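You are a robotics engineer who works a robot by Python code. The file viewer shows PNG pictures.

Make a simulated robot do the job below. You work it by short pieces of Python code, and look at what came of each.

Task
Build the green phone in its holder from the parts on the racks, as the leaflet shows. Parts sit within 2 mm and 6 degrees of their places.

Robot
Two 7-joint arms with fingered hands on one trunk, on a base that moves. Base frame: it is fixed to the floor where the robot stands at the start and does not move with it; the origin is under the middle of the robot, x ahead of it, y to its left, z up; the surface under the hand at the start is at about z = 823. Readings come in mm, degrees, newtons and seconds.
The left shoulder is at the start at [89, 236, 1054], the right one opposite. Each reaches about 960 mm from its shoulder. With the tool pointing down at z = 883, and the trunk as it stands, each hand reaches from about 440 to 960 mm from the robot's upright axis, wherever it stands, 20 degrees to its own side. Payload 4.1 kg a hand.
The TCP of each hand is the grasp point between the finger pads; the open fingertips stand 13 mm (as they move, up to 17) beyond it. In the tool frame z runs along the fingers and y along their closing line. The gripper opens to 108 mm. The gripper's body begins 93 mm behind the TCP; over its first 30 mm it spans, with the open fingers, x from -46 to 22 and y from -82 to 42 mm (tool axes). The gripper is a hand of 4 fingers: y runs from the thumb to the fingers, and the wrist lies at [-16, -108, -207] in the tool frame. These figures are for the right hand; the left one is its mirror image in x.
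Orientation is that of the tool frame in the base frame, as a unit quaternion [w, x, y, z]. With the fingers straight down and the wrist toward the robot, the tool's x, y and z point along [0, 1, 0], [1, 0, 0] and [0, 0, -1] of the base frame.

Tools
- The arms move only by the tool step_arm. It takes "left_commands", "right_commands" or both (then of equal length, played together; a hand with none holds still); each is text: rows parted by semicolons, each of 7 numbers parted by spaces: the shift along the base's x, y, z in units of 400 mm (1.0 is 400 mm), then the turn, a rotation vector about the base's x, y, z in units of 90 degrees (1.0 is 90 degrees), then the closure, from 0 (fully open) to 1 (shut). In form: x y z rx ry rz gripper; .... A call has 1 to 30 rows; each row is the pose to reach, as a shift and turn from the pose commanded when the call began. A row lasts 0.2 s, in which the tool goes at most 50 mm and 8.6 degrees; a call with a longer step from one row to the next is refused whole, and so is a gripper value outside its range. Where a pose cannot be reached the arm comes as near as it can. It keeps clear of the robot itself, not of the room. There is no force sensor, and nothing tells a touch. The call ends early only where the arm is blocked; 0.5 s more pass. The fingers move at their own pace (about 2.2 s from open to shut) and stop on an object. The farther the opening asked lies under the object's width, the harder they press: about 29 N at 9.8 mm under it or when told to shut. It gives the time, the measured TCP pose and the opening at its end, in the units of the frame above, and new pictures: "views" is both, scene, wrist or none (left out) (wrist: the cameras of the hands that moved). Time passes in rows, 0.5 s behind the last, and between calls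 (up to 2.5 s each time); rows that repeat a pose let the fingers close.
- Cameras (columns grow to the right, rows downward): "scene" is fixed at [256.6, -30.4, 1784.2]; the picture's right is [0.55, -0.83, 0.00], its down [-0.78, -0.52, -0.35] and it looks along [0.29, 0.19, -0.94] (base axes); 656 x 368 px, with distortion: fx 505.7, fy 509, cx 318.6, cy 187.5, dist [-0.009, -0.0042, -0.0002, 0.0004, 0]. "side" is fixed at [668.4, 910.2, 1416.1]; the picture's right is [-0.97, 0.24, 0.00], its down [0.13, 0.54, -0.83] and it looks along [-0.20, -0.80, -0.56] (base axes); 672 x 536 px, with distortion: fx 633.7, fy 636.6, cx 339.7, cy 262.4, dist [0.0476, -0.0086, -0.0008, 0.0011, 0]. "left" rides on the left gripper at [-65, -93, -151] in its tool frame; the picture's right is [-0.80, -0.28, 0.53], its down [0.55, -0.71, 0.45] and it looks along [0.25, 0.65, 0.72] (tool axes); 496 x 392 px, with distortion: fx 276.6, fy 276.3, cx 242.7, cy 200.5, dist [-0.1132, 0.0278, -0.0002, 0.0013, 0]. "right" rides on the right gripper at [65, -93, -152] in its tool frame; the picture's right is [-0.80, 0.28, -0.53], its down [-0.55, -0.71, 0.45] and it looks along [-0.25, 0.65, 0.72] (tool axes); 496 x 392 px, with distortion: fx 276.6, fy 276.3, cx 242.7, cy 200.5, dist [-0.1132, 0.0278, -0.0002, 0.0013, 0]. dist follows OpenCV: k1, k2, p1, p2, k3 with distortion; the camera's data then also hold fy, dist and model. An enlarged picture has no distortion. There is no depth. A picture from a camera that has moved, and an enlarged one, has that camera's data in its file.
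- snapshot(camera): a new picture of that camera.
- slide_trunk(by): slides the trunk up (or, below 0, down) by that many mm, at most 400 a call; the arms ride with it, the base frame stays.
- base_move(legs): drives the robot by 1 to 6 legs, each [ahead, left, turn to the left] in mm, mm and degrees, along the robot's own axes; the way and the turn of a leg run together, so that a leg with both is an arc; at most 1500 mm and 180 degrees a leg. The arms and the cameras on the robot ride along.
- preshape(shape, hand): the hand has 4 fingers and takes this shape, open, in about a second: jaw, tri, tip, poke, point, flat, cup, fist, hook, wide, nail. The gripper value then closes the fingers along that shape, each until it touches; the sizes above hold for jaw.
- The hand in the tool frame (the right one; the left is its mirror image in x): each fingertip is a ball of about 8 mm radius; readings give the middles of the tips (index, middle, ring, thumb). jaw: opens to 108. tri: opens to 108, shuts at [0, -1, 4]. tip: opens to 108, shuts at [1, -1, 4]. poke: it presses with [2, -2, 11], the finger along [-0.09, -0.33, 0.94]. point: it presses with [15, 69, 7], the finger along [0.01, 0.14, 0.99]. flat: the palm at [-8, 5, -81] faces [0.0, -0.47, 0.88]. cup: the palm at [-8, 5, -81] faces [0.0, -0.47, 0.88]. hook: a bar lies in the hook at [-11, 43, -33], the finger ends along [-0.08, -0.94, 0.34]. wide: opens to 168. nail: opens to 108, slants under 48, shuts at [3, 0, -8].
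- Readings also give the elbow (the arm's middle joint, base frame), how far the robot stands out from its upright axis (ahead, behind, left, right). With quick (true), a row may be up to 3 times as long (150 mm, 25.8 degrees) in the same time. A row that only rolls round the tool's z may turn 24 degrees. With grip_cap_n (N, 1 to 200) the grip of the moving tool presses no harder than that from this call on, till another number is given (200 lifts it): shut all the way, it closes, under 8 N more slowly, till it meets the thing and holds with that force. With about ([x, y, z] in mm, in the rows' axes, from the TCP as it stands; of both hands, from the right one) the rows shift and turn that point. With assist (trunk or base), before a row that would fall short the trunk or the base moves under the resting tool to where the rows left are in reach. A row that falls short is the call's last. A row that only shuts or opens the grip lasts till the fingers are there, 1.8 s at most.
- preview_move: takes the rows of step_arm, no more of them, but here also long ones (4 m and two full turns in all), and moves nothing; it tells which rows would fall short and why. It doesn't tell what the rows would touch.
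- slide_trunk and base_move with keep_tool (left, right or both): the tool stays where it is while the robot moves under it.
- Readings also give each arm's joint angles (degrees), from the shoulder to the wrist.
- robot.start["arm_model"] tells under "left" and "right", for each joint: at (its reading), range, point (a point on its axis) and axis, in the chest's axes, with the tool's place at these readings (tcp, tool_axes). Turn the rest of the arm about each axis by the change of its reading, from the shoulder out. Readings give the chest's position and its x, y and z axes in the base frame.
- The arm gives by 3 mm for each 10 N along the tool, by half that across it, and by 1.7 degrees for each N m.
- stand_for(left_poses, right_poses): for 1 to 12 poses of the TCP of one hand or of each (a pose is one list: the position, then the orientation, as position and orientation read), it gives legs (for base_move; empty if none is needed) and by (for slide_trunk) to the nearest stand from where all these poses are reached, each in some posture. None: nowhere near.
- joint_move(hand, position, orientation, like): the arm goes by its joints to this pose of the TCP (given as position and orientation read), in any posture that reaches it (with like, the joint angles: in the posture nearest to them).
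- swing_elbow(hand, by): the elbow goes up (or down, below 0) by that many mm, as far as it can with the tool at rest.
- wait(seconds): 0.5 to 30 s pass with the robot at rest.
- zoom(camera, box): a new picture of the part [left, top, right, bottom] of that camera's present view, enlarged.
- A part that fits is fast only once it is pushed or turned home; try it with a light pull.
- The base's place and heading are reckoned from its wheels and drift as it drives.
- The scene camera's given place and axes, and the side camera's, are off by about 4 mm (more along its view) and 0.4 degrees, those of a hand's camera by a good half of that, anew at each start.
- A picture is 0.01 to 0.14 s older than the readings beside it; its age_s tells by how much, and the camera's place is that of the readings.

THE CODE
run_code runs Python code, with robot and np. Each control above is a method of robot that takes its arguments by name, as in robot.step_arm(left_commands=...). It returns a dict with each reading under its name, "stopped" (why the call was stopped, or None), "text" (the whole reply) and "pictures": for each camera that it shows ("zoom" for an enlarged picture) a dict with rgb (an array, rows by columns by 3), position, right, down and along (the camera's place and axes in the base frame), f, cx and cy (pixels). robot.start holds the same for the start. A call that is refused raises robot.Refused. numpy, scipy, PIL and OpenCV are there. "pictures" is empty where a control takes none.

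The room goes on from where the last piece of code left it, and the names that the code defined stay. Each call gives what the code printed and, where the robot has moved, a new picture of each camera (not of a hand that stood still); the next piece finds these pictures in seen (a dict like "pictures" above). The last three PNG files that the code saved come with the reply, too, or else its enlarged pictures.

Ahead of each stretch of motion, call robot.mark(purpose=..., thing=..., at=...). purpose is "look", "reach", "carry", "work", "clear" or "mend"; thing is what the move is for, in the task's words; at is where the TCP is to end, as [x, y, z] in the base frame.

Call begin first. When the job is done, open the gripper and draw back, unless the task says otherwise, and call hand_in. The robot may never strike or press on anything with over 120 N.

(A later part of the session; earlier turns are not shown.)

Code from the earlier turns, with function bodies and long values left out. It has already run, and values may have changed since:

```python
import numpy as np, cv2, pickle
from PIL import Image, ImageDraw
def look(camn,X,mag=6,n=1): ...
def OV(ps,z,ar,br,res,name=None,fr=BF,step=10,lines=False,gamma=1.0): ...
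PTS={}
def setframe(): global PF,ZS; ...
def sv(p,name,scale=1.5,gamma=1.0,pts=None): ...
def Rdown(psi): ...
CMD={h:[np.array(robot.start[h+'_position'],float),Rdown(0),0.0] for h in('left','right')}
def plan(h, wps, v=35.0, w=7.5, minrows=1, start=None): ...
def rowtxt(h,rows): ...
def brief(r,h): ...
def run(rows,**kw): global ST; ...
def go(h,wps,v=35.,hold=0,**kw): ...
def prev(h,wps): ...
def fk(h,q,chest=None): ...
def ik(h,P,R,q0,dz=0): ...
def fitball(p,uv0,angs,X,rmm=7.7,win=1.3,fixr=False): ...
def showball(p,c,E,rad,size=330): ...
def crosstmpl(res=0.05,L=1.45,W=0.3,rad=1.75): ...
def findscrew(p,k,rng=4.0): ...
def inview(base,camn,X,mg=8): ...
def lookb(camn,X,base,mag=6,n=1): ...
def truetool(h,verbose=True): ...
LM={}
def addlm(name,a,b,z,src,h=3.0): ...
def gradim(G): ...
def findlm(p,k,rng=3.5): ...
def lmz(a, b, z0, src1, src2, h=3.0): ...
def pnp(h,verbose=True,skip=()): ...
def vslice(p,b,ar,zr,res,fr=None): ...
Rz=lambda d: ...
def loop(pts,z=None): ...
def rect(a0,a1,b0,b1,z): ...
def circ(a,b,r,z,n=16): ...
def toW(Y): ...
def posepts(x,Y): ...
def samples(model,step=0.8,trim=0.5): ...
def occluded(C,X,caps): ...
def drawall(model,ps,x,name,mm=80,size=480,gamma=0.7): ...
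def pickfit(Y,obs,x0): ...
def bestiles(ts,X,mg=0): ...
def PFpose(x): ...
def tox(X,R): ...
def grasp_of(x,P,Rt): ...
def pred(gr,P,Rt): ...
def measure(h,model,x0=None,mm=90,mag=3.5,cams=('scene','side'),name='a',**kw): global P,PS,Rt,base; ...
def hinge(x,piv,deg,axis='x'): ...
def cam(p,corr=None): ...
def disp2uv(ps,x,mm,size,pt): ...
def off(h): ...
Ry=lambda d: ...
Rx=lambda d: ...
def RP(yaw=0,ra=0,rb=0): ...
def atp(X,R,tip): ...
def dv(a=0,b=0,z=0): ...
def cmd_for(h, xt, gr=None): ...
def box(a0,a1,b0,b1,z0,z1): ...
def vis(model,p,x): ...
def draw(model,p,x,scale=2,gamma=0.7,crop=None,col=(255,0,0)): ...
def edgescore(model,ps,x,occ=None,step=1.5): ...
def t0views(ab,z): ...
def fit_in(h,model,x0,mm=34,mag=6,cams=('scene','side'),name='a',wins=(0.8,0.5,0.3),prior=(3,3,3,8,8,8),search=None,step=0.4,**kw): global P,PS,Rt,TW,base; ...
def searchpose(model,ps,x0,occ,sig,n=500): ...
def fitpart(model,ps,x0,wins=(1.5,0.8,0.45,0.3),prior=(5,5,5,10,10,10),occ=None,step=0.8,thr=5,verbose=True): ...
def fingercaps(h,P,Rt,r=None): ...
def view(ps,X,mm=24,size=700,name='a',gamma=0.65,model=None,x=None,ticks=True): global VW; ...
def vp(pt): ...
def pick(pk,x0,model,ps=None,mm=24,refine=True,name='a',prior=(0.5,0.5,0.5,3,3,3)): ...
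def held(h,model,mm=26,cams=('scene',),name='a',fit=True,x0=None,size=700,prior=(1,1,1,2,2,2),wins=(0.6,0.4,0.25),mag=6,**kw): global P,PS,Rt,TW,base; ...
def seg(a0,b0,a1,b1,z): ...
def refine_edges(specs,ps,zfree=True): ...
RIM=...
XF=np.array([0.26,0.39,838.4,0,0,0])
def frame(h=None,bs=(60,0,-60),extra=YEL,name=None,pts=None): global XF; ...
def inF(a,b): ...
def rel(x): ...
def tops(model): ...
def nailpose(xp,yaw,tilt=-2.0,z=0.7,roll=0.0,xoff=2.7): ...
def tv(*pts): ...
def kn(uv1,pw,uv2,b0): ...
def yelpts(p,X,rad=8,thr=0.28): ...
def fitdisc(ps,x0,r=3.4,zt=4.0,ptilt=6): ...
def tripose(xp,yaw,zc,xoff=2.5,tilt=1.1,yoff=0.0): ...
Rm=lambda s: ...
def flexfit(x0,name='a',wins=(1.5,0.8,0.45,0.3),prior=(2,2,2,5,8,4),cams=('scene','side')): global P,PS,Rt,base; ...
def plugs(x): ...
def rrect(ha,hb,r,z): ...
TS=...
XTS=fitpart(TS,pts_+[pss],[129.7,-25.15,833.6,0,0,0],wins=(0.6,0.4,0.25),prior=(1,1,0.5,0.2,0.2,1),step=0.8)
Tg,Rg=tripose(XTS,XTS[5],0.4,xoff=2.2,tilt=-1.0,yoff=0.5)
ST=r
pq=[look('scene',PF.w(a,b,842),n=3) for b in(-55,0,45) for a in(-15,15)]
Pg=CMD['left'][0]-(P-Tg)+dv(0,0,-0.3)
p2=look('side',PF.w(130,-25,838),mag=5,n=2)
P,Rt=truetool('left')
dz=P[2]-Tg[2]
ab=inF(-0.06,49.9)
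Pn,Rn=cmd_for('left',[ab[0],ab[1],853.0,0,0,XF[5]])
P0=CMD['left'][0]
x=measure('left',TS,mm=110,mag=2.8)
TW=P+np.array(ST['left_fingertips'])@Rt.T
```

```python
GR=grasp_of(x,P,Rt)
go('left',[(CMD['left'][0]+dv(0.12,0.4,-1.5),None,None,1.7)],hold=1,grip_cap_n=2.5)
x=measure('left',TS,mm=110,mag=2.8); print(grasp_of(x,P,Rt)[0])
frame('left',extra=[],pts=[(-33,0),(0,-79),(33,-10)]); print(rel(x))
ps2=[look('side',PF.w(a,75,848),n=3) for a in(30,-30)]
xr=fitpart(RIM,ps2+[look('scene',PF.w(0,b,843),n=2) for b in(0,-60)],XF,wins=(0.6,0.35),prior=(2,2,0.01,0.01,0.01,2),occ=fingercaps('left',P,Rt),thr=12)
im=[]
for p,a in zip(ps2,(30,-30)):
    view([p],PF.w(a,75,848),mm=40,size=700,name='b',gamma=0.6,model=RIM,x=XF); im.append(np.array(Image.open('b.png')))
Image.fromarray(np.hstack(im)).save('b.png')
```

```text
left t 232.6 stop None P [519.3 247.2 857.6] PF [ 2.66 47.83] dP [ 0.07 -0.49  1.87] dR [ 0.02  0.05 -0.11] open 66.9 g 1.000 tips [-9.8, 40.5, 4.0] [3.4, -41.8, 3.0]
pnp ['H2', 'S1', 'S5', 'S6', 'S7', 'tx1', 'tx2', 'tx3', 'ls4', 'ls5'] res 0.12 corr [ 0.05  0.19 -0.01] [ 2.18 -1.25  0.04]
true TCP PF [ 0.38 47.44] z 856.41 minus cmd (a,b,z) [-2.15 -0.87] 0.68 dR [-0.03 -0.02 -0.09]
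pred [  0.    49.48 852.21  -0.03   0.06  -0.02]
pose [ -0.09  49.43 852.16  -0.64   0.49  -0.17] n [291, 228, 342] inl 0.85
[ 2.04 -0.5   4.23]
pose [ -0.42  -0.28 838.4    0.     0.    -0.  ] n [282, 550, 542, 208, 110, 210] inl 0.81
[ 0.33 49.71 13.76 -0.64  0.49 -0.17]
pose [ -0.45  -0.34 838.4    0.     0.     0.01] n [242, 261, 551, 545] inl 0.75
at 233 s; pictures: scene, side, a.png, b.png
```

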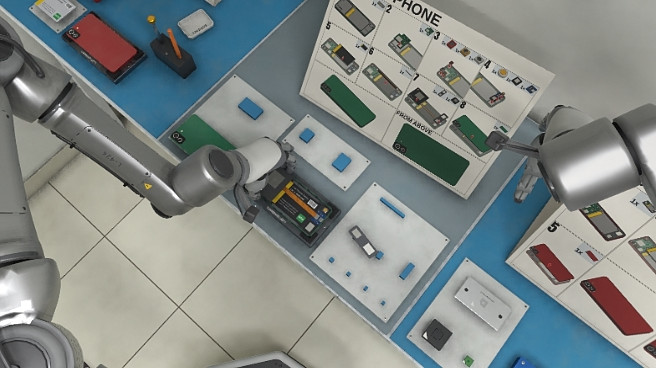

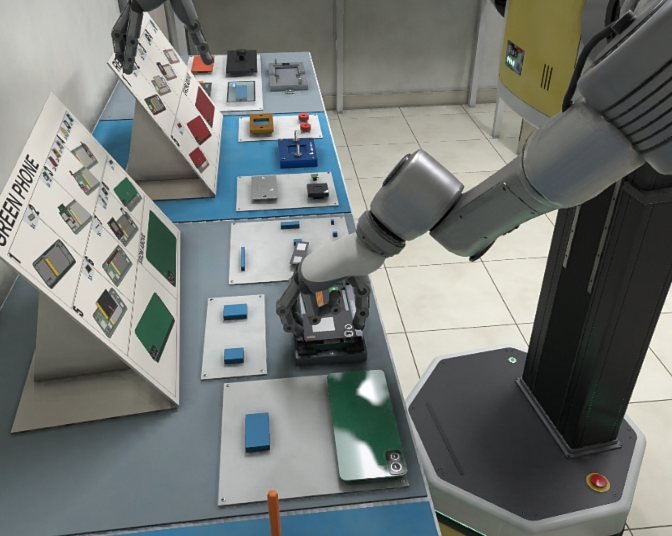

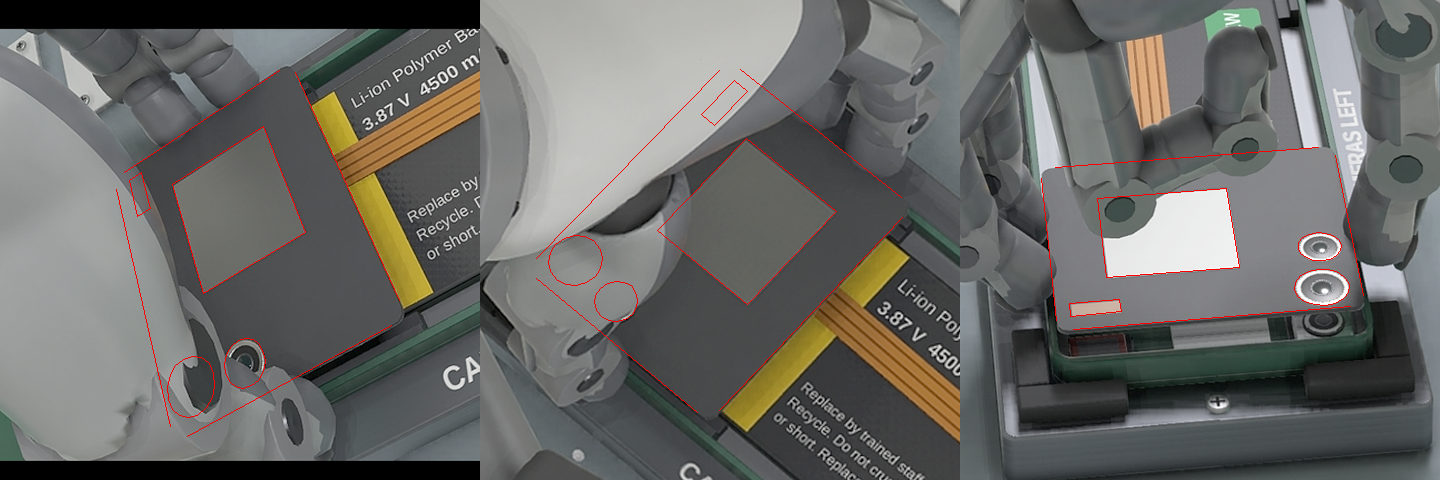

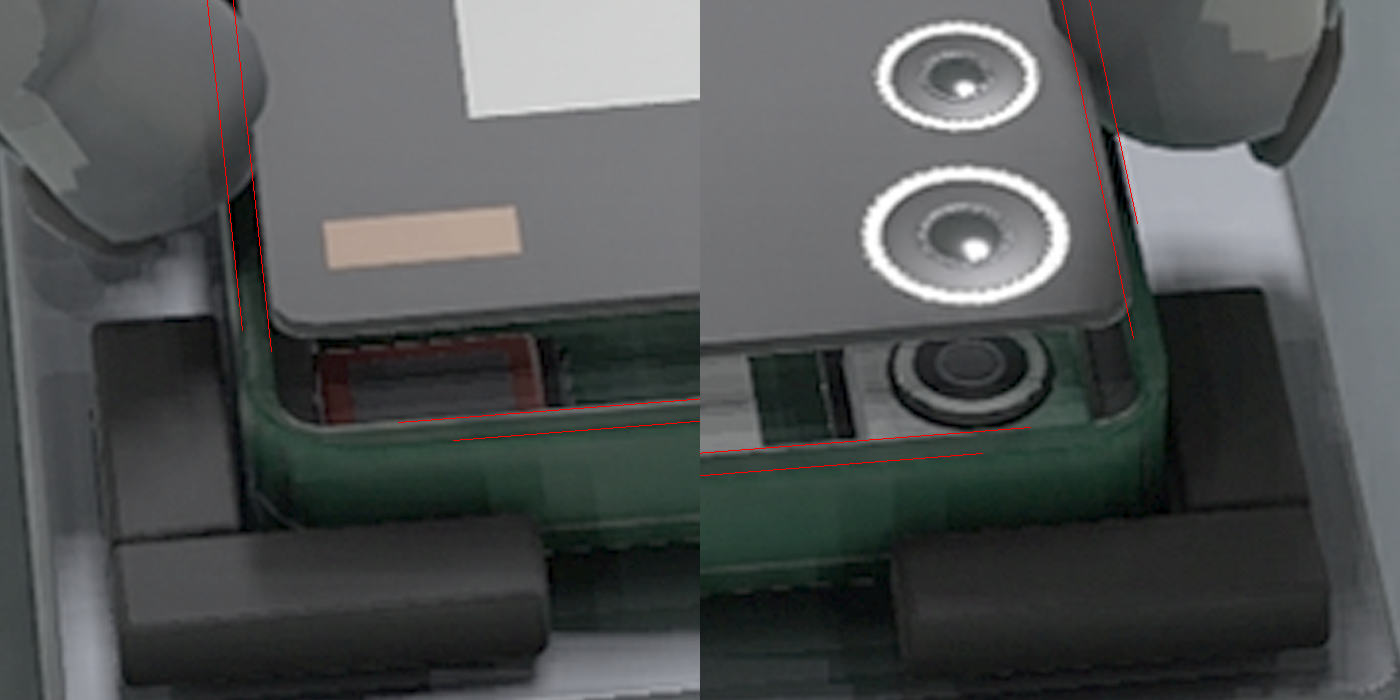

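```python
GR=grasp_of(x,P,Rt)
go('left',[(CMD['left'][0]+dv(-0.45,0.15,-0.8),Rz(0.15)@CMD['left'][1],None,1.7)],hold=1)
x=measure('left',TS,mm=110,mag=2.8); print(grasp_of(x,P,Rt)[0])
frame('left',extra=[],pts=[(-33,0),(0,-79),(33,-10)]); print(rel(x))
```

```text
left t 233.2 stop None P [519.1 248.  856.4] PF [ 2.36 48.6 ] dP [0.3  0.11 1.47] dR [ 0.02  0.05 -0.26] open 67.0 g 1.000 tips [-9.8, 40.5, 4.0] [3.4, -41.8, 3.0]
pnp ['H2', 'S1', 'S4', 'S5', 'S6', 'S7', 'tx1', 'tx2', 'tx3', 'ls4', 'ls5'] res 0.14 corr [ 0.11  0.04 -0.02] [ 1.42 -0.37 -0.21]
true TCP PF [-0.19 48.07] z 855.35 minus cmd (a,b,z) [-2.26 -0.39] 0.42 dR [-0.02 -0.   -0.24]
pred [ -0.66  50.06 851.1   -0.64   0.51  -0.17]
pose [ -0.73  50.08 850.97  -1.16   0.62  -0.23] n [291, 235, 323] inl 0.71
[ 2.06 -0.57  4.36]
pose [ -0.44  -0.29 838.4    0.     0.     0.04] n [306, 576, 543, 206, 108, 211] inl 0.80
[-0.25 50.37 12.57 -1.16  0.62 -0.27]
at 233 s; pictures: scene, side, a.png
```

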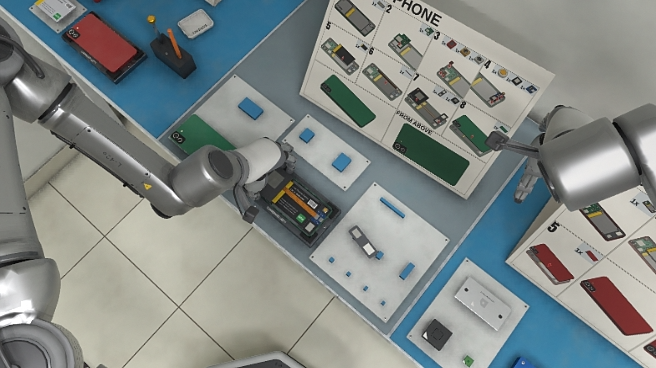

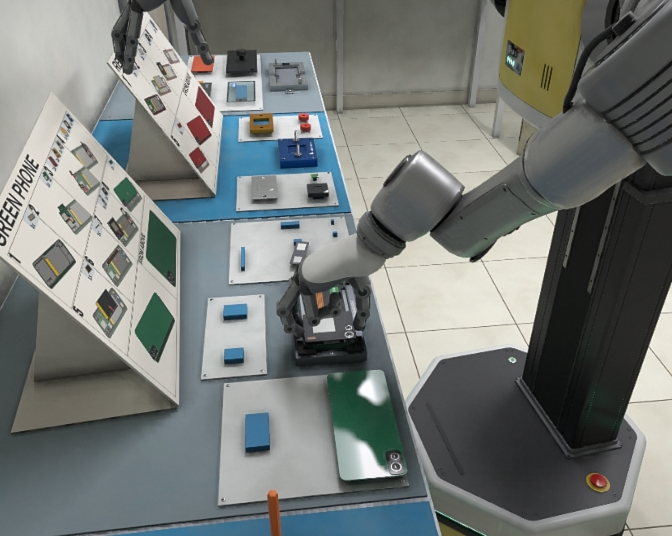

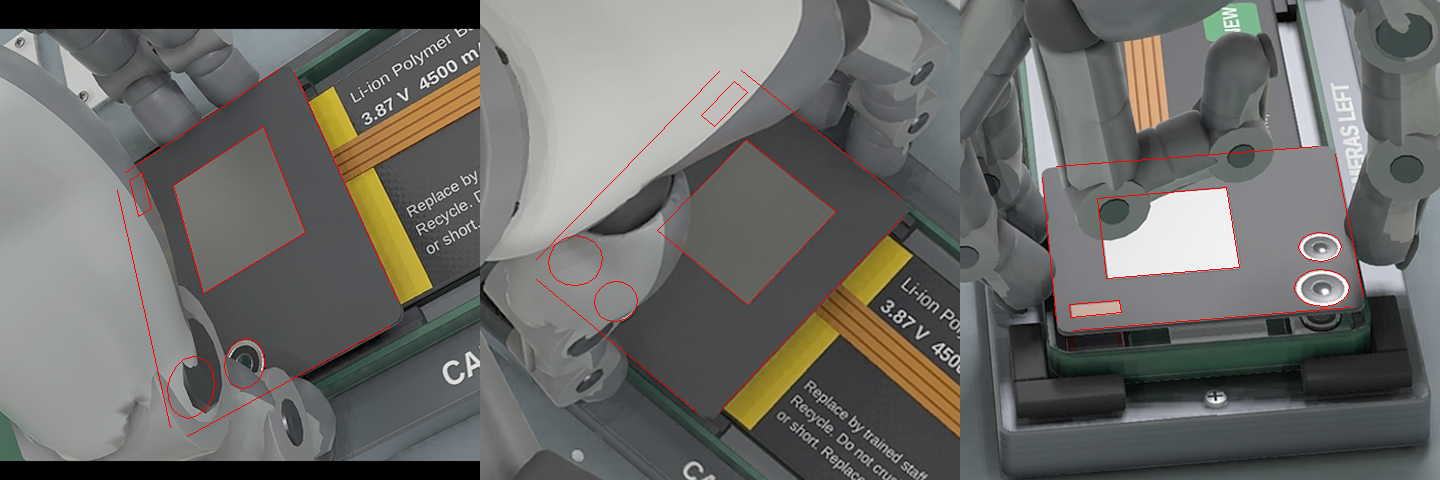

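```python
GR=grasp_of(x,P,Rt)
go('left',[(CMD['left'][0]+dv(0.15,-0.55,0),Rz(0.3)@CMD['left'][1],None,1.7)],hold=1)
x=measure('left',TS,mm=110,mag=2.8); print(grasp_of(x,P,Rt)[0])
frame('left',extra=[],pts=[(-33,0),(0,-79),(33,-10)]); print(rel(x))
```

```text
left t 233.7 stop None P [517.3 245.3 855.5] PF [ 0.92 45.7 ] dP [-1.58 -2.03  0.57] dR [-0.22  0.15 -0.07] open 66.9 g 1.000 tips [-9.8, 40.5, 4.0] [3.4, -41.8, 3.0]
pnp ['H2', 'S1', 'S4', 'S5', 'S6', 'S7', 'tx1', 'tx2', 'tx3', 'ls4', 'ls5'] res 0.13 corr [ 0.    0.03 -0.07] [-0.16  0.67 -2.09]
true TCP PF [-0.46 47.01] z 855.50 minus cmd (a,b,z) [-2.69 -0.9 ] 0.57 dR [-0.12  0.04 -0.04]
pred [ -1.02  49.01 851.11  -1.25   0.65   0.27]
pose [ -0.99  49.02 851.21  -1.39   0.56   0.39] n [297, 232, 334] inl 0.76
[ 2.08 -0.54  4.25]
pose [ -0.44  -0.28 838.4    0.     0.     0.03] n [301, 571, 538, 206, 112, 209] inl 0.79
[-0.53 49.31 12.81 -1.39  0.56  0.36]
at 234 s; pictures: scene, side, a.png
```

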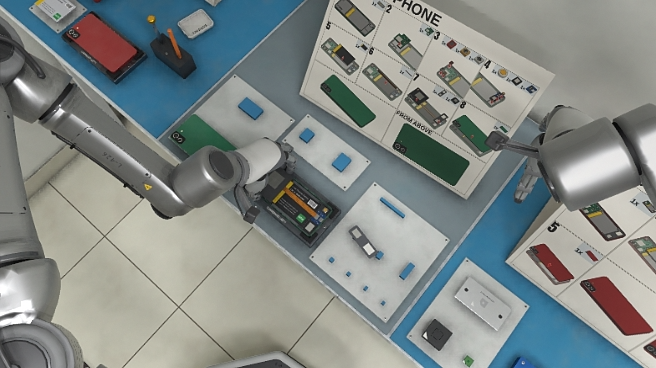

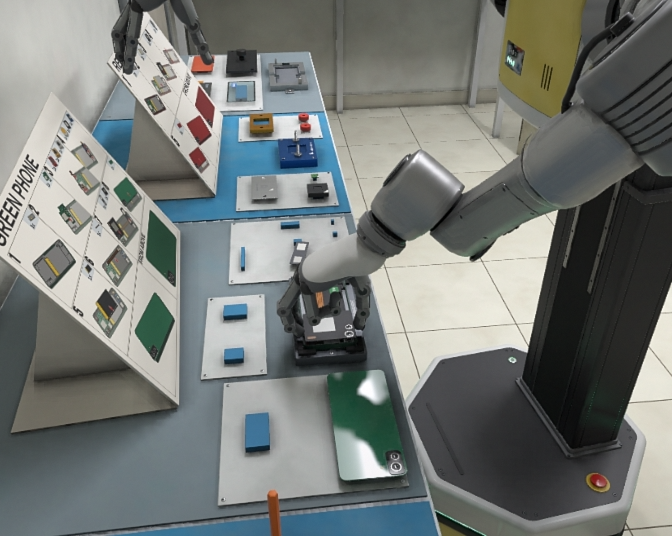

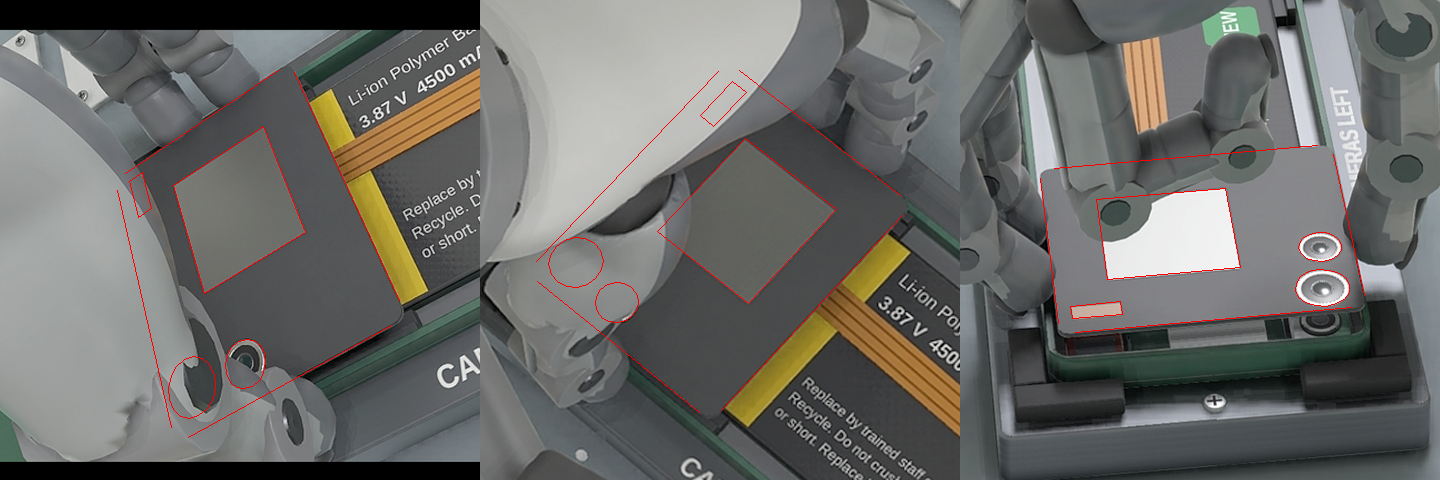

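```python
GR=grasp_of(x,P,Rt)
go('left',[(CMD['left'][0]+dv(0.4,0.3,0),Rz(-0.17)@CMD['left'][1],None,1.7)],hold=1)
x=measure('left',TS,mm=110,mag=2.8); print(grasp_of(x,P,Rt)[0])
frame('left',extra=[],pts=[(-33,0),(0,-79),(33,-10)]); print(rel(x))
```

```text
left t 234.2 stop None P [519.1 246.2 855.6] PF [ 2.59 46.82] dP [-0.22 -1.37  0.67] dR [-0.22  0.15  0.1 ] open 66.9 g 1.000 tips [-9.8, 40.5, 4.0] [3.4, -41.8, 3.0]
pnp ['H2', 'S1', 'S5', 'S6', 'S7', 'tx1', 'tx2', 'tx3', 'ls4', 'ls5'] res 0.15 corr [ 0.05  0.1  -0.13] [ 1.94  0.39 -0.43]
true TCP PF [ 0.4  46.94] z 855.10 minus cmd (a,b,z) [-2.23 -1.27] 0.17 dR [-0.07  0.03  0.13]
pred [ -0.13  48.96 850.82  -1.34   0.56   0.39]
pose [  0.03  48.91 850.63  -1.35   0.58   0.32] n [305, 229, 334] inl 0.74
[ 2.03 -0.38  4.43]
pose [ -0.42  -0.29 838.4    0.     0.    -0.01] n [286, 565, 540, 205, 114, 209] inl 0.82
[ 0.43 49.19 12.23 -1.35  0.58  0.33]
at 234 s; pictures: scene, side, a.png
```

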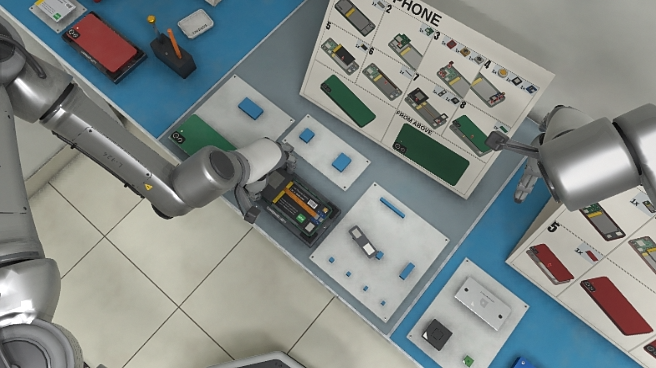

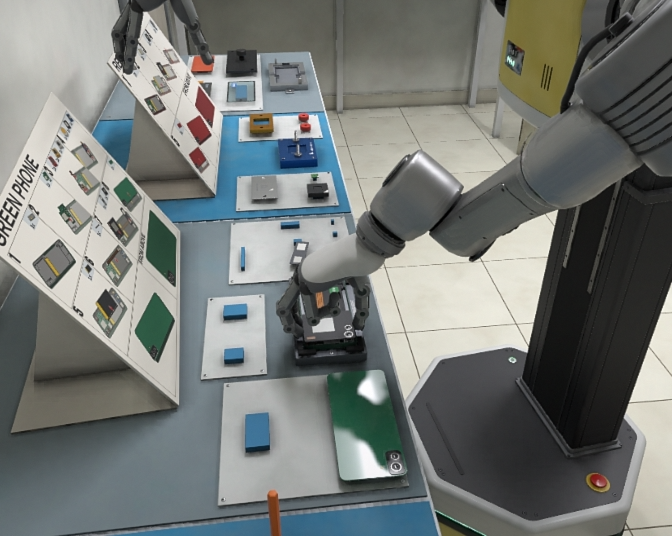

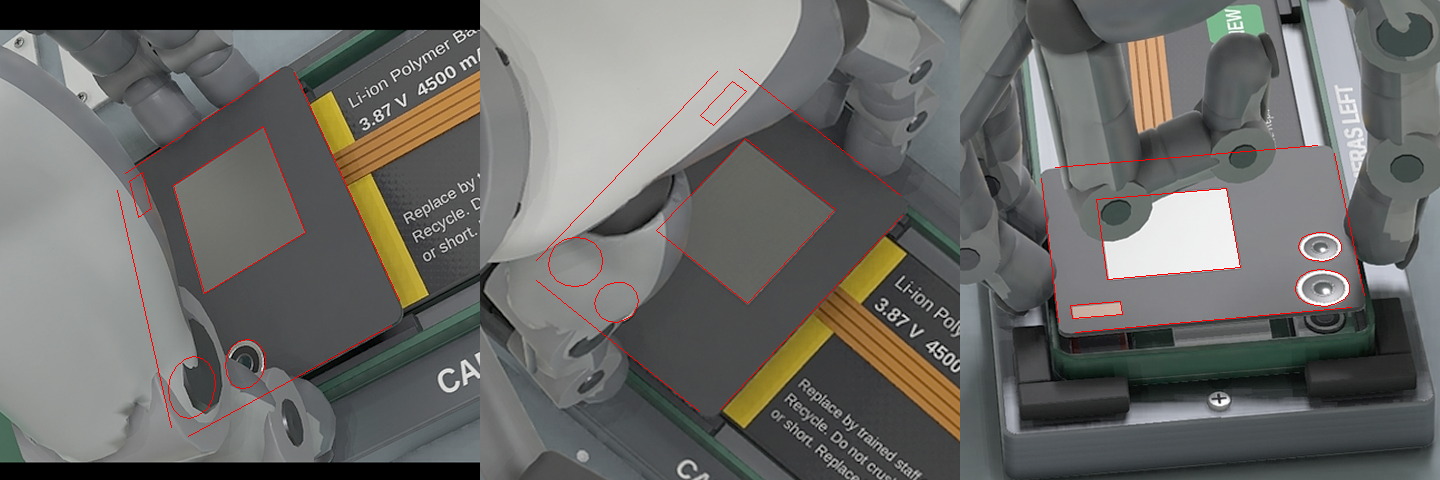

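```python
import inspect
x=measure('left',TS,mm=110,mag=2.8)
frame('left',extra=[],pts=[(-33,0),(0,-79),(33,-10)])
print(rel(x), PF.l(P))
```

```text
pnp ['H2', 'S1', 'S5', 'S6', 'S7', 'tx1', 'tx2', 'tx3', 'ls4', 'ls5'] res 0.15 corr [ 0.05  0.1  -0.13] [ 1.94  0.4  -0.43]
true TCP PF [ 0.4  46.94] z 855.10 minus cmd (a,b,z) [-2.23 -1.27] 0.17 dR [-0.07  0.03  0.13]
pred [ -0.13  48.96 850.82  -1.34   0.56   0.39]
pose [  0.03  48.91 850.63  -1.35   0.57   0.32] n [308, 228, 332] inl 0.74
pose [ -0.42  -0.28 838.4    0.     0.    -0.01] n [287, 568, 539, 205, 114, 209] inl 0.82
[ 0.44 49.19 12.23 -1.35  0.57  0.33] [ 0.4  46.94]
at 234 s; pictures: a.png
```

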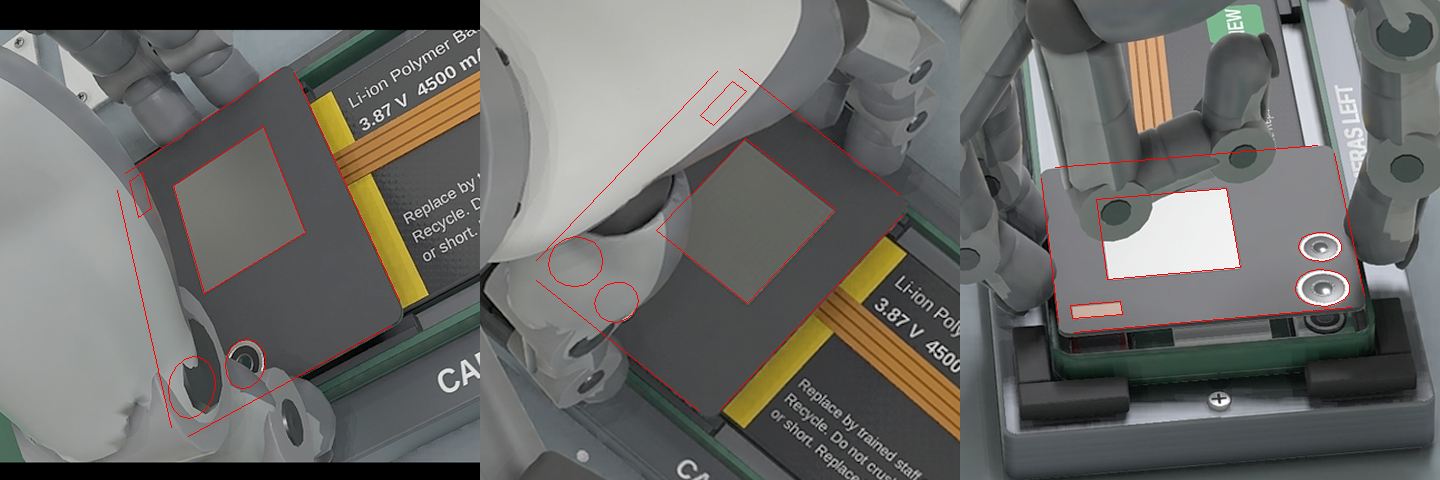

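```python
Pc,Rc=CMD['left'][0].copy(),CMD['left'][1].copy()
Pn=Pc+dv(-0.45,0.6,0)
robot.mark(purpose='carry',thing='top shield',at=[float(v) for v in Pn])
go('left',[(Pn,Rz(-0.2)@Rc,1.0)])
x=measure('left',TS,mm=110,mag=2.8)
frame('left',extra=[],pts=[(-33,0),(0,-79),(33,-10)])
print(rel(x), PF.l(P))
```

```text
left t 234.8 stop None P [518.2 246.3 855.2] PF [ 1.68 46.8 ] dP [-0.75 -1.93  0.27] dR [-0.06  0.14 -0.11] open 66.9 g 1.000 tips [-9.8, 40.5, 4.0] [3.4, -41.8, 3.0]
pnp ['H2', 'S1', 'S4', 'S5', 'S6', 'S7', 'tx1', 'tx2', 'tx3', 'ls4', 'ls5'] res 0.10 corr [0.18 0.26 0.12] [ 1.12 -0.77 -1.55]
true TCP PF [-0.78 47.67] z 854.90 minus cmd (a,b,z) [-2.95 -1.14] -0.03 dR [-0.06  0.07  0.06]
pred [ -1.3   49.69 850.62  -1.34   0.6    0.11]
pose [ -0.96  49.61 850.52  -1.4    0.7    0.04] n [300, 232, 340] inl 0.72
pose [ -0.44  -0.29 838.4    0.     0.     0.02] n [303, 579, 545, 206, 108, 211] inl 0.80
[-0.49 49.9  12.12 -1.4   0.7   0.01] [-0.78 47.67]
at 235 s; pictures: scene, side, a.png
```

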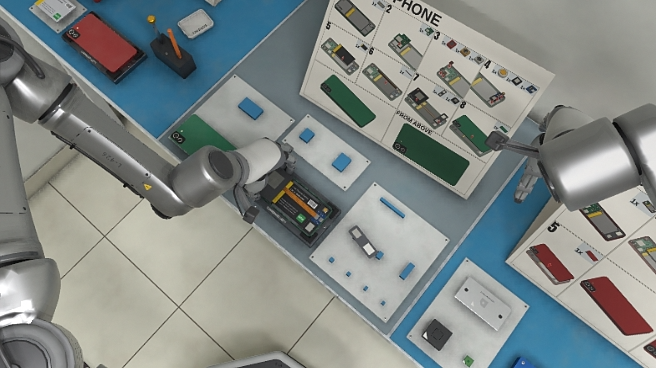

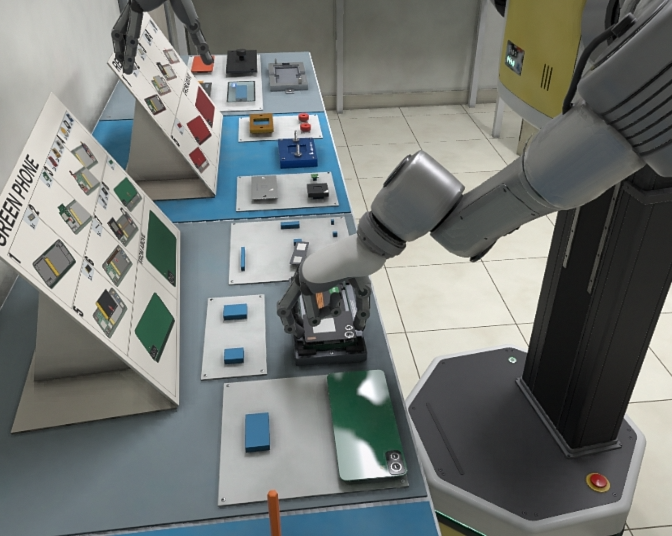

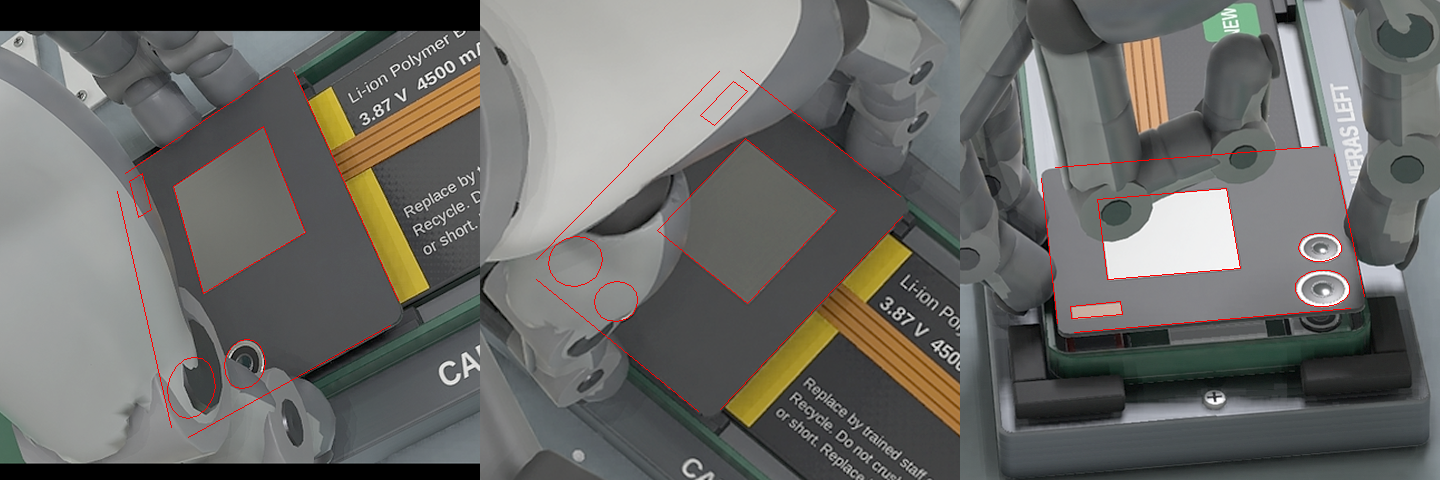

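```python
Pc,Rc=CMD['left'][0].copy(),CMD['left'][1].copy()
Pn=Pc+dv(0.25,0.0,0)
go('left',[(Pn,Rc,1.0)])
x=measure('left',TS,mm=110,mag=2.8)
frame('left',extra=[],pts=[(-33,0),(0,-79),(33,-10)])
print(rel(x), PF.l(P))
```

```text
left t 235.1 stop None P [518.2 246.3 855.2] PF [ 1.68 46.8 ] dP [-0.99 -1.9   0.27] dR [-0.13  0.23 -0.19] open 66.9 g 1.000 tips [-9.8, 40.5, 4.0] [3.4, -41.8, 3.0]
pnp ['H2', 'S1', 'S5', 'S6', 'S7', 'tx1', 'tx2', 'tx3', 'ls4', 'ls5'] res 0.13 corr [ 0.06  0.15 -0.06] [ 0.79 -0.69 -1.5 ]
true TCP PF [-0.45 47.57] z 854.98 minus cmd (a,b,z) [-2.88 -1.24] 0.05 dR [-0.07  0.07 -0.18]
pred [ -0.97  49.59 850.7   -1.36   0.6   -0.13]
pose [ -0.65  49.56 850.63  -1.4    0.72  -0.13] n [297, 232, 325] inl 0.81
pose [ -0.44  -0.29 838.4    0.     0.     0.03] n [303, 576, 543, 207, 111, 209] inl 0.81
[-0.18 49.86 12.23 -1.4   0.72 -0.16] [-0.45 47.57]
at 235 s; pictures: scene, side, a.png
```

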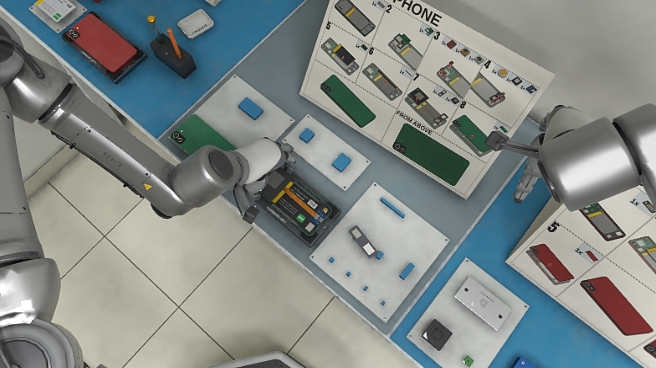

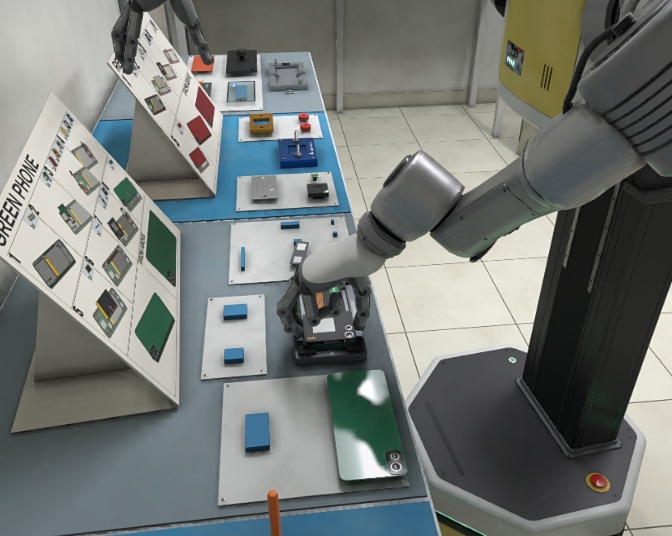

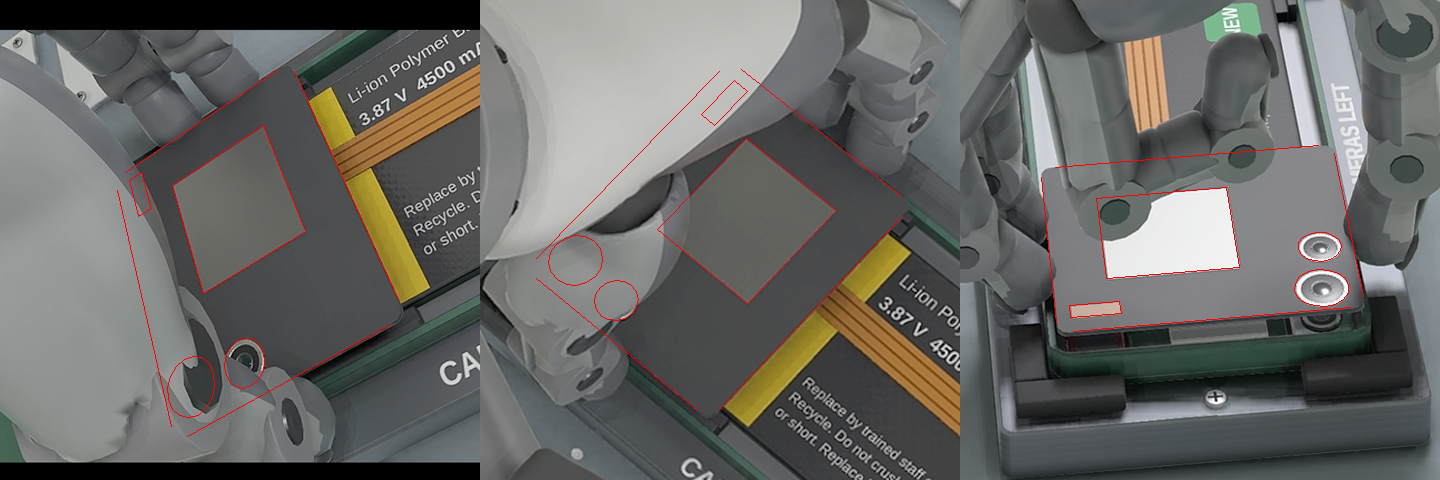

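```python
Pc=CMD['left'][0].copy()
robot.mark(purpose='clear',thing='top shield',at=[float(v) for v in Pc+dv(0,0,8)])
go('left',[(Pc,None,0.28),(None,None,None),(Pc+dv(0,0,8),None,None,4)])
x=measure('left',TS,x0=[*inF(0,50),843.7,0,0,0],mm=110,mag=2.8)
frame('left',extra=[],pts=[(-33,0),(0,-79),(33,-10)])
print(rel(x), PF.l(P))
```

```text
left t 237.1 stop None P [517.7 248.9 863.6] PF [ 0.86 49.32] dP [-1.49  0.7   0.67] dR [-0.13  0.23 -0.19] open 78.3 g 0.280 tips [-10.2, 46.2, 3.9] [5.0, -46.8, 2.4]
pnp ['H2', 'S1', 'S4', 'S5', 'S6', 'S7', 'tx1', 'tx2', 'tx3', 'ls4', 'ls5'] res 0.12 corr [ 0.17  0.17 -0.18] [ 1.64 -1.28 -1.41]
true TCP PF [-0.09 48.62] z 862.17 minus cmd (a,b,z) [-2.52 -0.19] -0.76 dR [-0.11  0.1  -0.12]
pred [ -0.47  49.71 843.7    0.     0.     0.  ]
pose [ -0.79  49.51 843.83   0.13  -0.08  -0.05] n [375, 307, 432] inl 0.80
pose [ -0.44  -0.29 838.4    0.     0.     0.03] n [415, 675, 566, 213, 114, 264] inl 0.81
[-0.32 49.79  5.43  0.13 -0.08 -0.08] [-0.09 48.62]
at 237 s; pictures: scene, left, side, a.png
```

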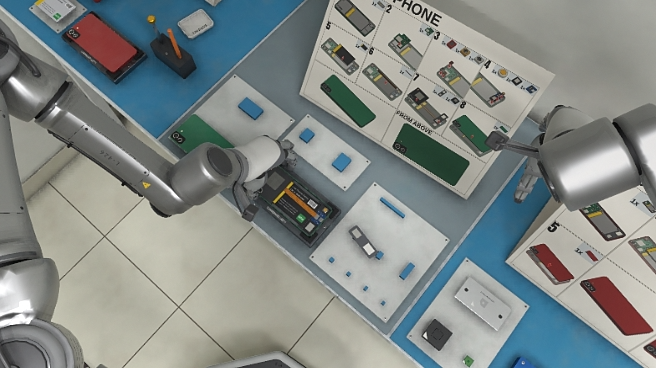

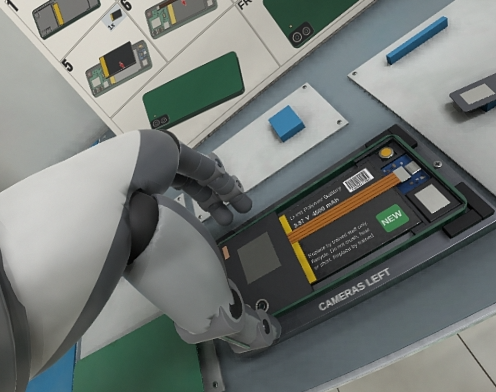

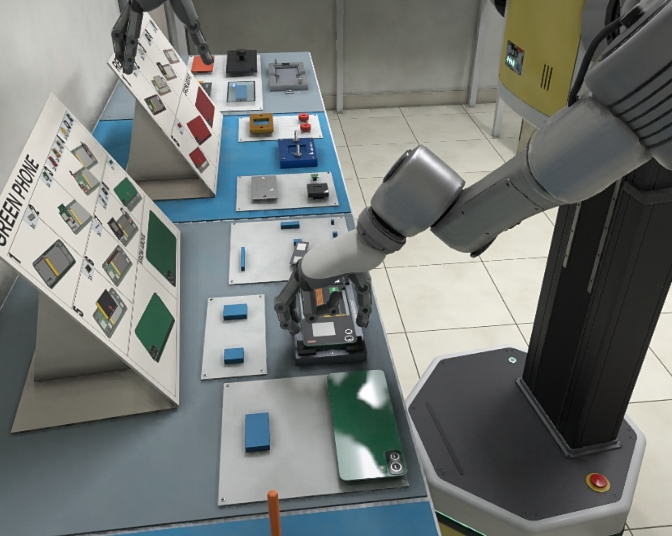

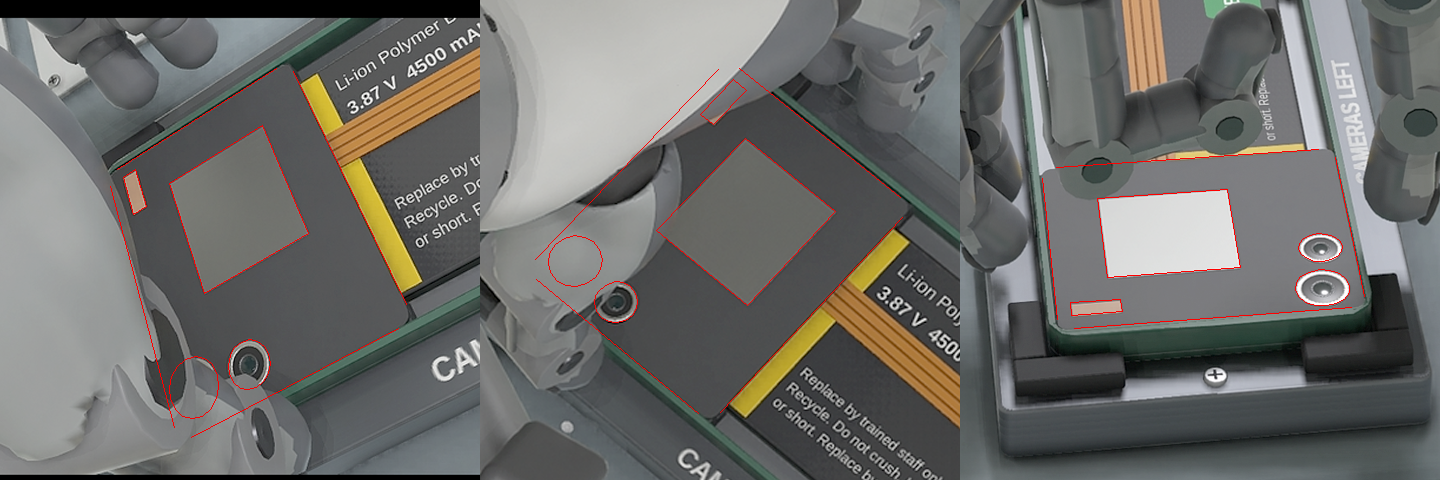

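```python
XTS=x.copy()
Pc=CMD['left'][0].copy()
up=Pc+dv(0,0,4)
dn=up.copy(); dn[2]=845.1+14.7-2.0+0.4
robot.mark(purpose='work',thing='top shield',at=[float(v) for v in dn])
go('left',[(up,None,0.3),(None,None,0.82),(dn,None,None,3)],hold=1)
base=pnp('left');P,Rt=truetool('left')
print(ST['left']['tips'] if 'left' in ST and 'tips' in ST['left'] else [k for k in ST.keys()])
```

```text
left t 240.4 stop None P [519.1 248.  859. ] PF [ 2.36 48.6 ] dP [-0.09 -0.2   0.8 ] dR [-0.13  0.23 -0.19] open 19.1 g 0.820 tips [-8.7, 17.3, 4.2] [0.0, -19.4, 2.8]
pnp ['H2', 'S5', 'S6', 'S7', 'tx1', 'tx2', 'tx3', 'ls4', 'ls5'] res 0.11 corr [ 0.08  0.17 -0.04] [ 1.6  -0.79 -0.81]
true TCP PF [ 0.04 48.94] z 859.17 minus cmd (a,b,z) [-2.39  0.14] 0.97 dR [-0.08  0.09 -0.18]
['stopped', 'text', 'clock', 'left_position', 'left_orientation', 'left_opening', 'left_shape', 'left_fingertips', 'left_joint angles', 'left_elbow', 'right_position', 'right_orientation', 'right_opening', 'right_shape', 'right_fingertips', 'right_joint angles', 'right_elbow', "left joints allow a turn about the tool's z of", 'trunk travel left (down, up)', 'robot x, y, heading', 'stands out', 'chest position', 'chest axes', 'pictures']
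at 240 s; pictures: scene, left, side, 3710_zoom.png, 3711_zoom.png, 3712_zoom.png
```

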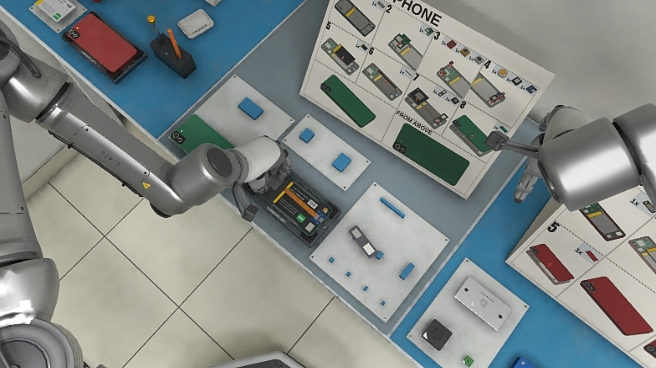

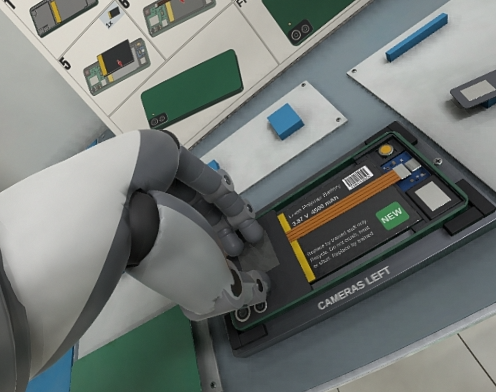

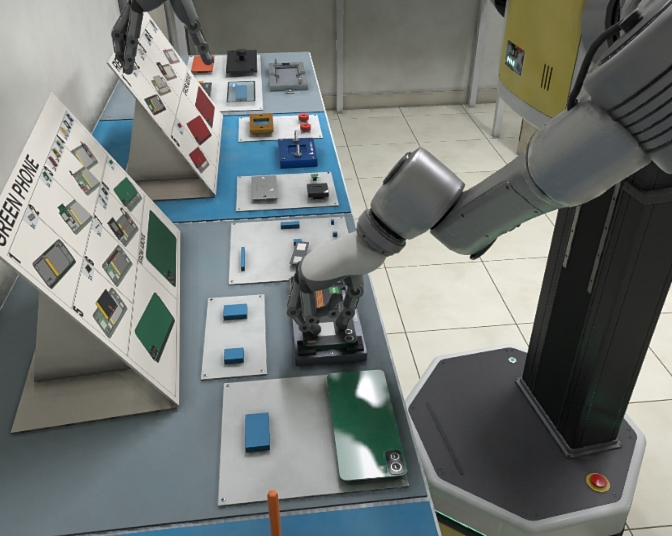

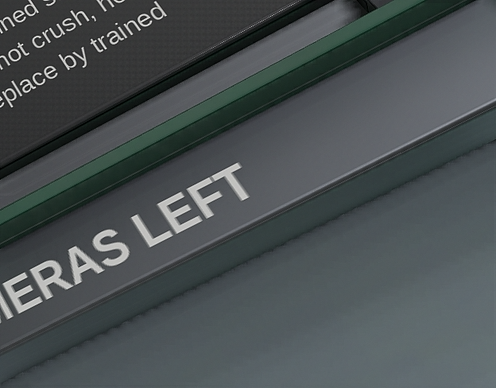

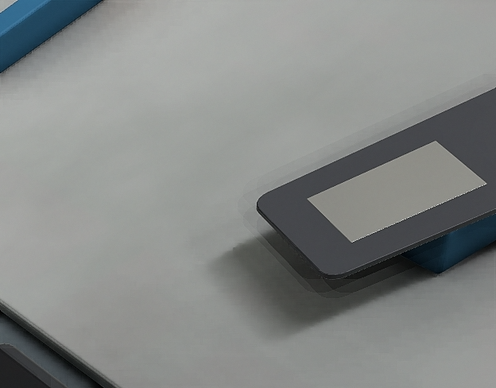

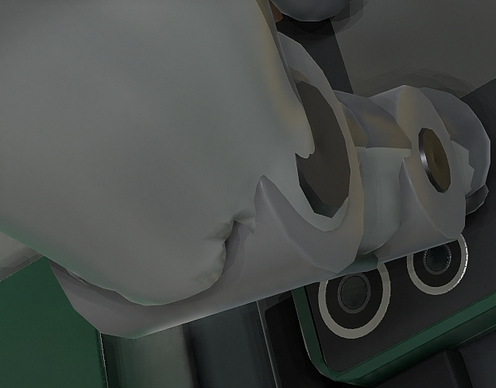

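```python
X=PF.w(0,50,846)
ps=[look('side',X,n=2),lookb('left',X,base,mag=4,n=2)]
view(ps,X,mm=70,size=700,name='a',gamma=0.6)
Xl=PF.w(25.7,-164,834.9)
PL=[look('scene',Xl,n=3),look('side',Xl,n=3)]
view(PL,Xl,mm=90,size=700,name='b',gamma=0.6)
print(TS); print({k:(PF.l(v),v[2]) if hasattr(v,'shape') else type(v) for k,v in PTS.items() if k.startswith('ls')})
```

```text
[(array([-31.  , -28.45,   1.2 ]), array([ 31.  , -28.45,   1.2 ]), None), (array([-31.  ,  28.45,   1.2 ]), array([31.  , 28.45,  1.2 ]), None), (array([-34.5 , -24.95,   1.2 ]), array([-34.5 ,  24.95,   1.2 ]), None), (array([ 34.5 , -24.95,   1.2 ]), array([34.5 , 24.95,  1.2 ]), None), (array([ -7.9 , -15.85,   1.35]), array([ 22.3 , -15.85,   1.35]), None), (array([ 22.3 , -15.85,   1.35]), array([22.3 , 12.15,  1.35]), None), (array([22.3 , 12.15,  1.35]), array([-7.9 , 12.15,  1.35]), None), (array([-7.9 , 12.15,  1.35]), array([ -7.9 , -15.85,   1.35]), None), (array([20.  , 19.9 ,  1.35]), array([31.3 , 19.9 ,  1.35]), None), (array([31.3 , 19.9 ,  1.35]), array([31.3 , 24.1 ,  1.35]), None), (array([31.3 , 24.1 ,  1.35]), array([20.  , 24.1 ,  1.35]), None), (array([20.  , 24.1 ,  1.35]), array([20.  , 19.9 ,  1.35]), None), (array([-19.3 ,  21.25,   1.35]), array([-19.77,  23.62,   1.35]), None), (array([-19.77,  23.62,   1.35]), array([-21.12,  25.63,   1.35]), None), (array([-21.12,  25.63,   1.35]), array([-23.13,  26.98,   1.35]), None), (array([-23.13,  26.98,   1.35]), array([-25.5 ,  27.45,   1.35]), None), (array([-25.5 ,  27.45,   1.35]), array([-27.87,  26.98,   1.35]), None), (array([-27.87,  26.98,   1.35]), array([-29.88,  25.63,   1.35]), None), (array([-29.88,  25.63,   1.35]), array([-31.23,  23.62,   1.35]), None), (array([-31.23,  23.62,   1.35]), array([-31.7 ,  21.25,   1.35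]), None), (array([-31.7 ,  21.25,   1.35]), array([-31.23,  18.88,   1.35]), None), (array([-31.23,  18.88,   1.35]), array([-29.88,  16.87,   1.35]), None), (array([-29.88,  16.87,   1.35]), array([-27.87,  15.52,   1.35]), None), (array([-27.87,  15.52,   1.35]), array([-25.5 ,  15.05,   1.35]), None), (array([-25.5 ,  15.05,   1.35]), array([-23.13,  15.52,   1.35]), None), (array([-23.13,  15.52,   1.35]), array([-21.12,  16.87,   1.35]), None), (array([-21.12,  16.87,   1.35]), array([-19.77,  18.88,   1.35]), None), (array([-19.77,  18.88,   1.35]), array([-19.3 ,  21.25,   1.35]), None), (array([-21.85,   7.35,   1.35]), array([-22.23,   9.24,   1.35]), None), (array([-22.23,   9.24,   1.35]), array([-23.3 ,  10.85,   1.35]), None), (array([-23.3 ,  10.85,   1.35]), array([-24.91,  11.92,   1.35]), None), (array([-24.91,  11.92,   1.35]), array([-26.8 ,  12.3 ,   1.35]), None), (array([-26.8 ,  12.3 ,   1.35]), array([-28.69,  11.92,   1.35]), None), (array([-28.69,  11.92,   1.35]), array([-30.3 ,  10.85,   1.35]), None), (array([-30.3 ,  10.85,   1.35]), array([-31.37,   9.24,   1.35]), None), (array([-31.37,   9.24,   1.35]), array([-31.75,   7.35,   1.35]), None), (array([-31.75,   7.35,   1.35]), array([-31.37,   5.46,   1.35]), None), (array([-31.37,   5.46,   1.35]), array([-30.3 ,   3.85,   1.35]), None), (array([-30.3 ,   3.85,   1.35]), array([-28.69,   2.78,   1.35]), None), (array([-28.69,   2.78,   1.35]), array([-26.8 ,   2.4 ,   1.35]), None), (array([-26.8 ,   2.4 ,   1.35]), array([-24.91,   2.78,   1.35]), None), (array([-24.91,   2.78,   1.35]), array([-23.3 ,   3.85,   1.35]), None), (array([-23.3 ,   3.85,   1.35]), array([-22.23,   5.46,   1.35]), None), (array([-22.23,   5.46,   1.35]), array([-21.85,   7.35,   1.35]), None)]
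{'ls1': (array([  30.97, -173.7 ]), np.float64(834.9113681743252)), 'ls2': (array([  26.27, -193.2 ]), np.float64(834.927316926118)), 'ls3': (array([  12.76, -190.1 ]), np.float64(834.9226854272841)), 'ls4': (array([  38.61, -137.49]), np.float64(834.8460968304942)), 'ls5': (array([  26.97, -134.69]), np.float64(834.8897762848172)), 'ls6': (array([  17.56, -170.69]), np.float64(834.9108512072704))}
at 240 s; pictures: a.png, b.png
```

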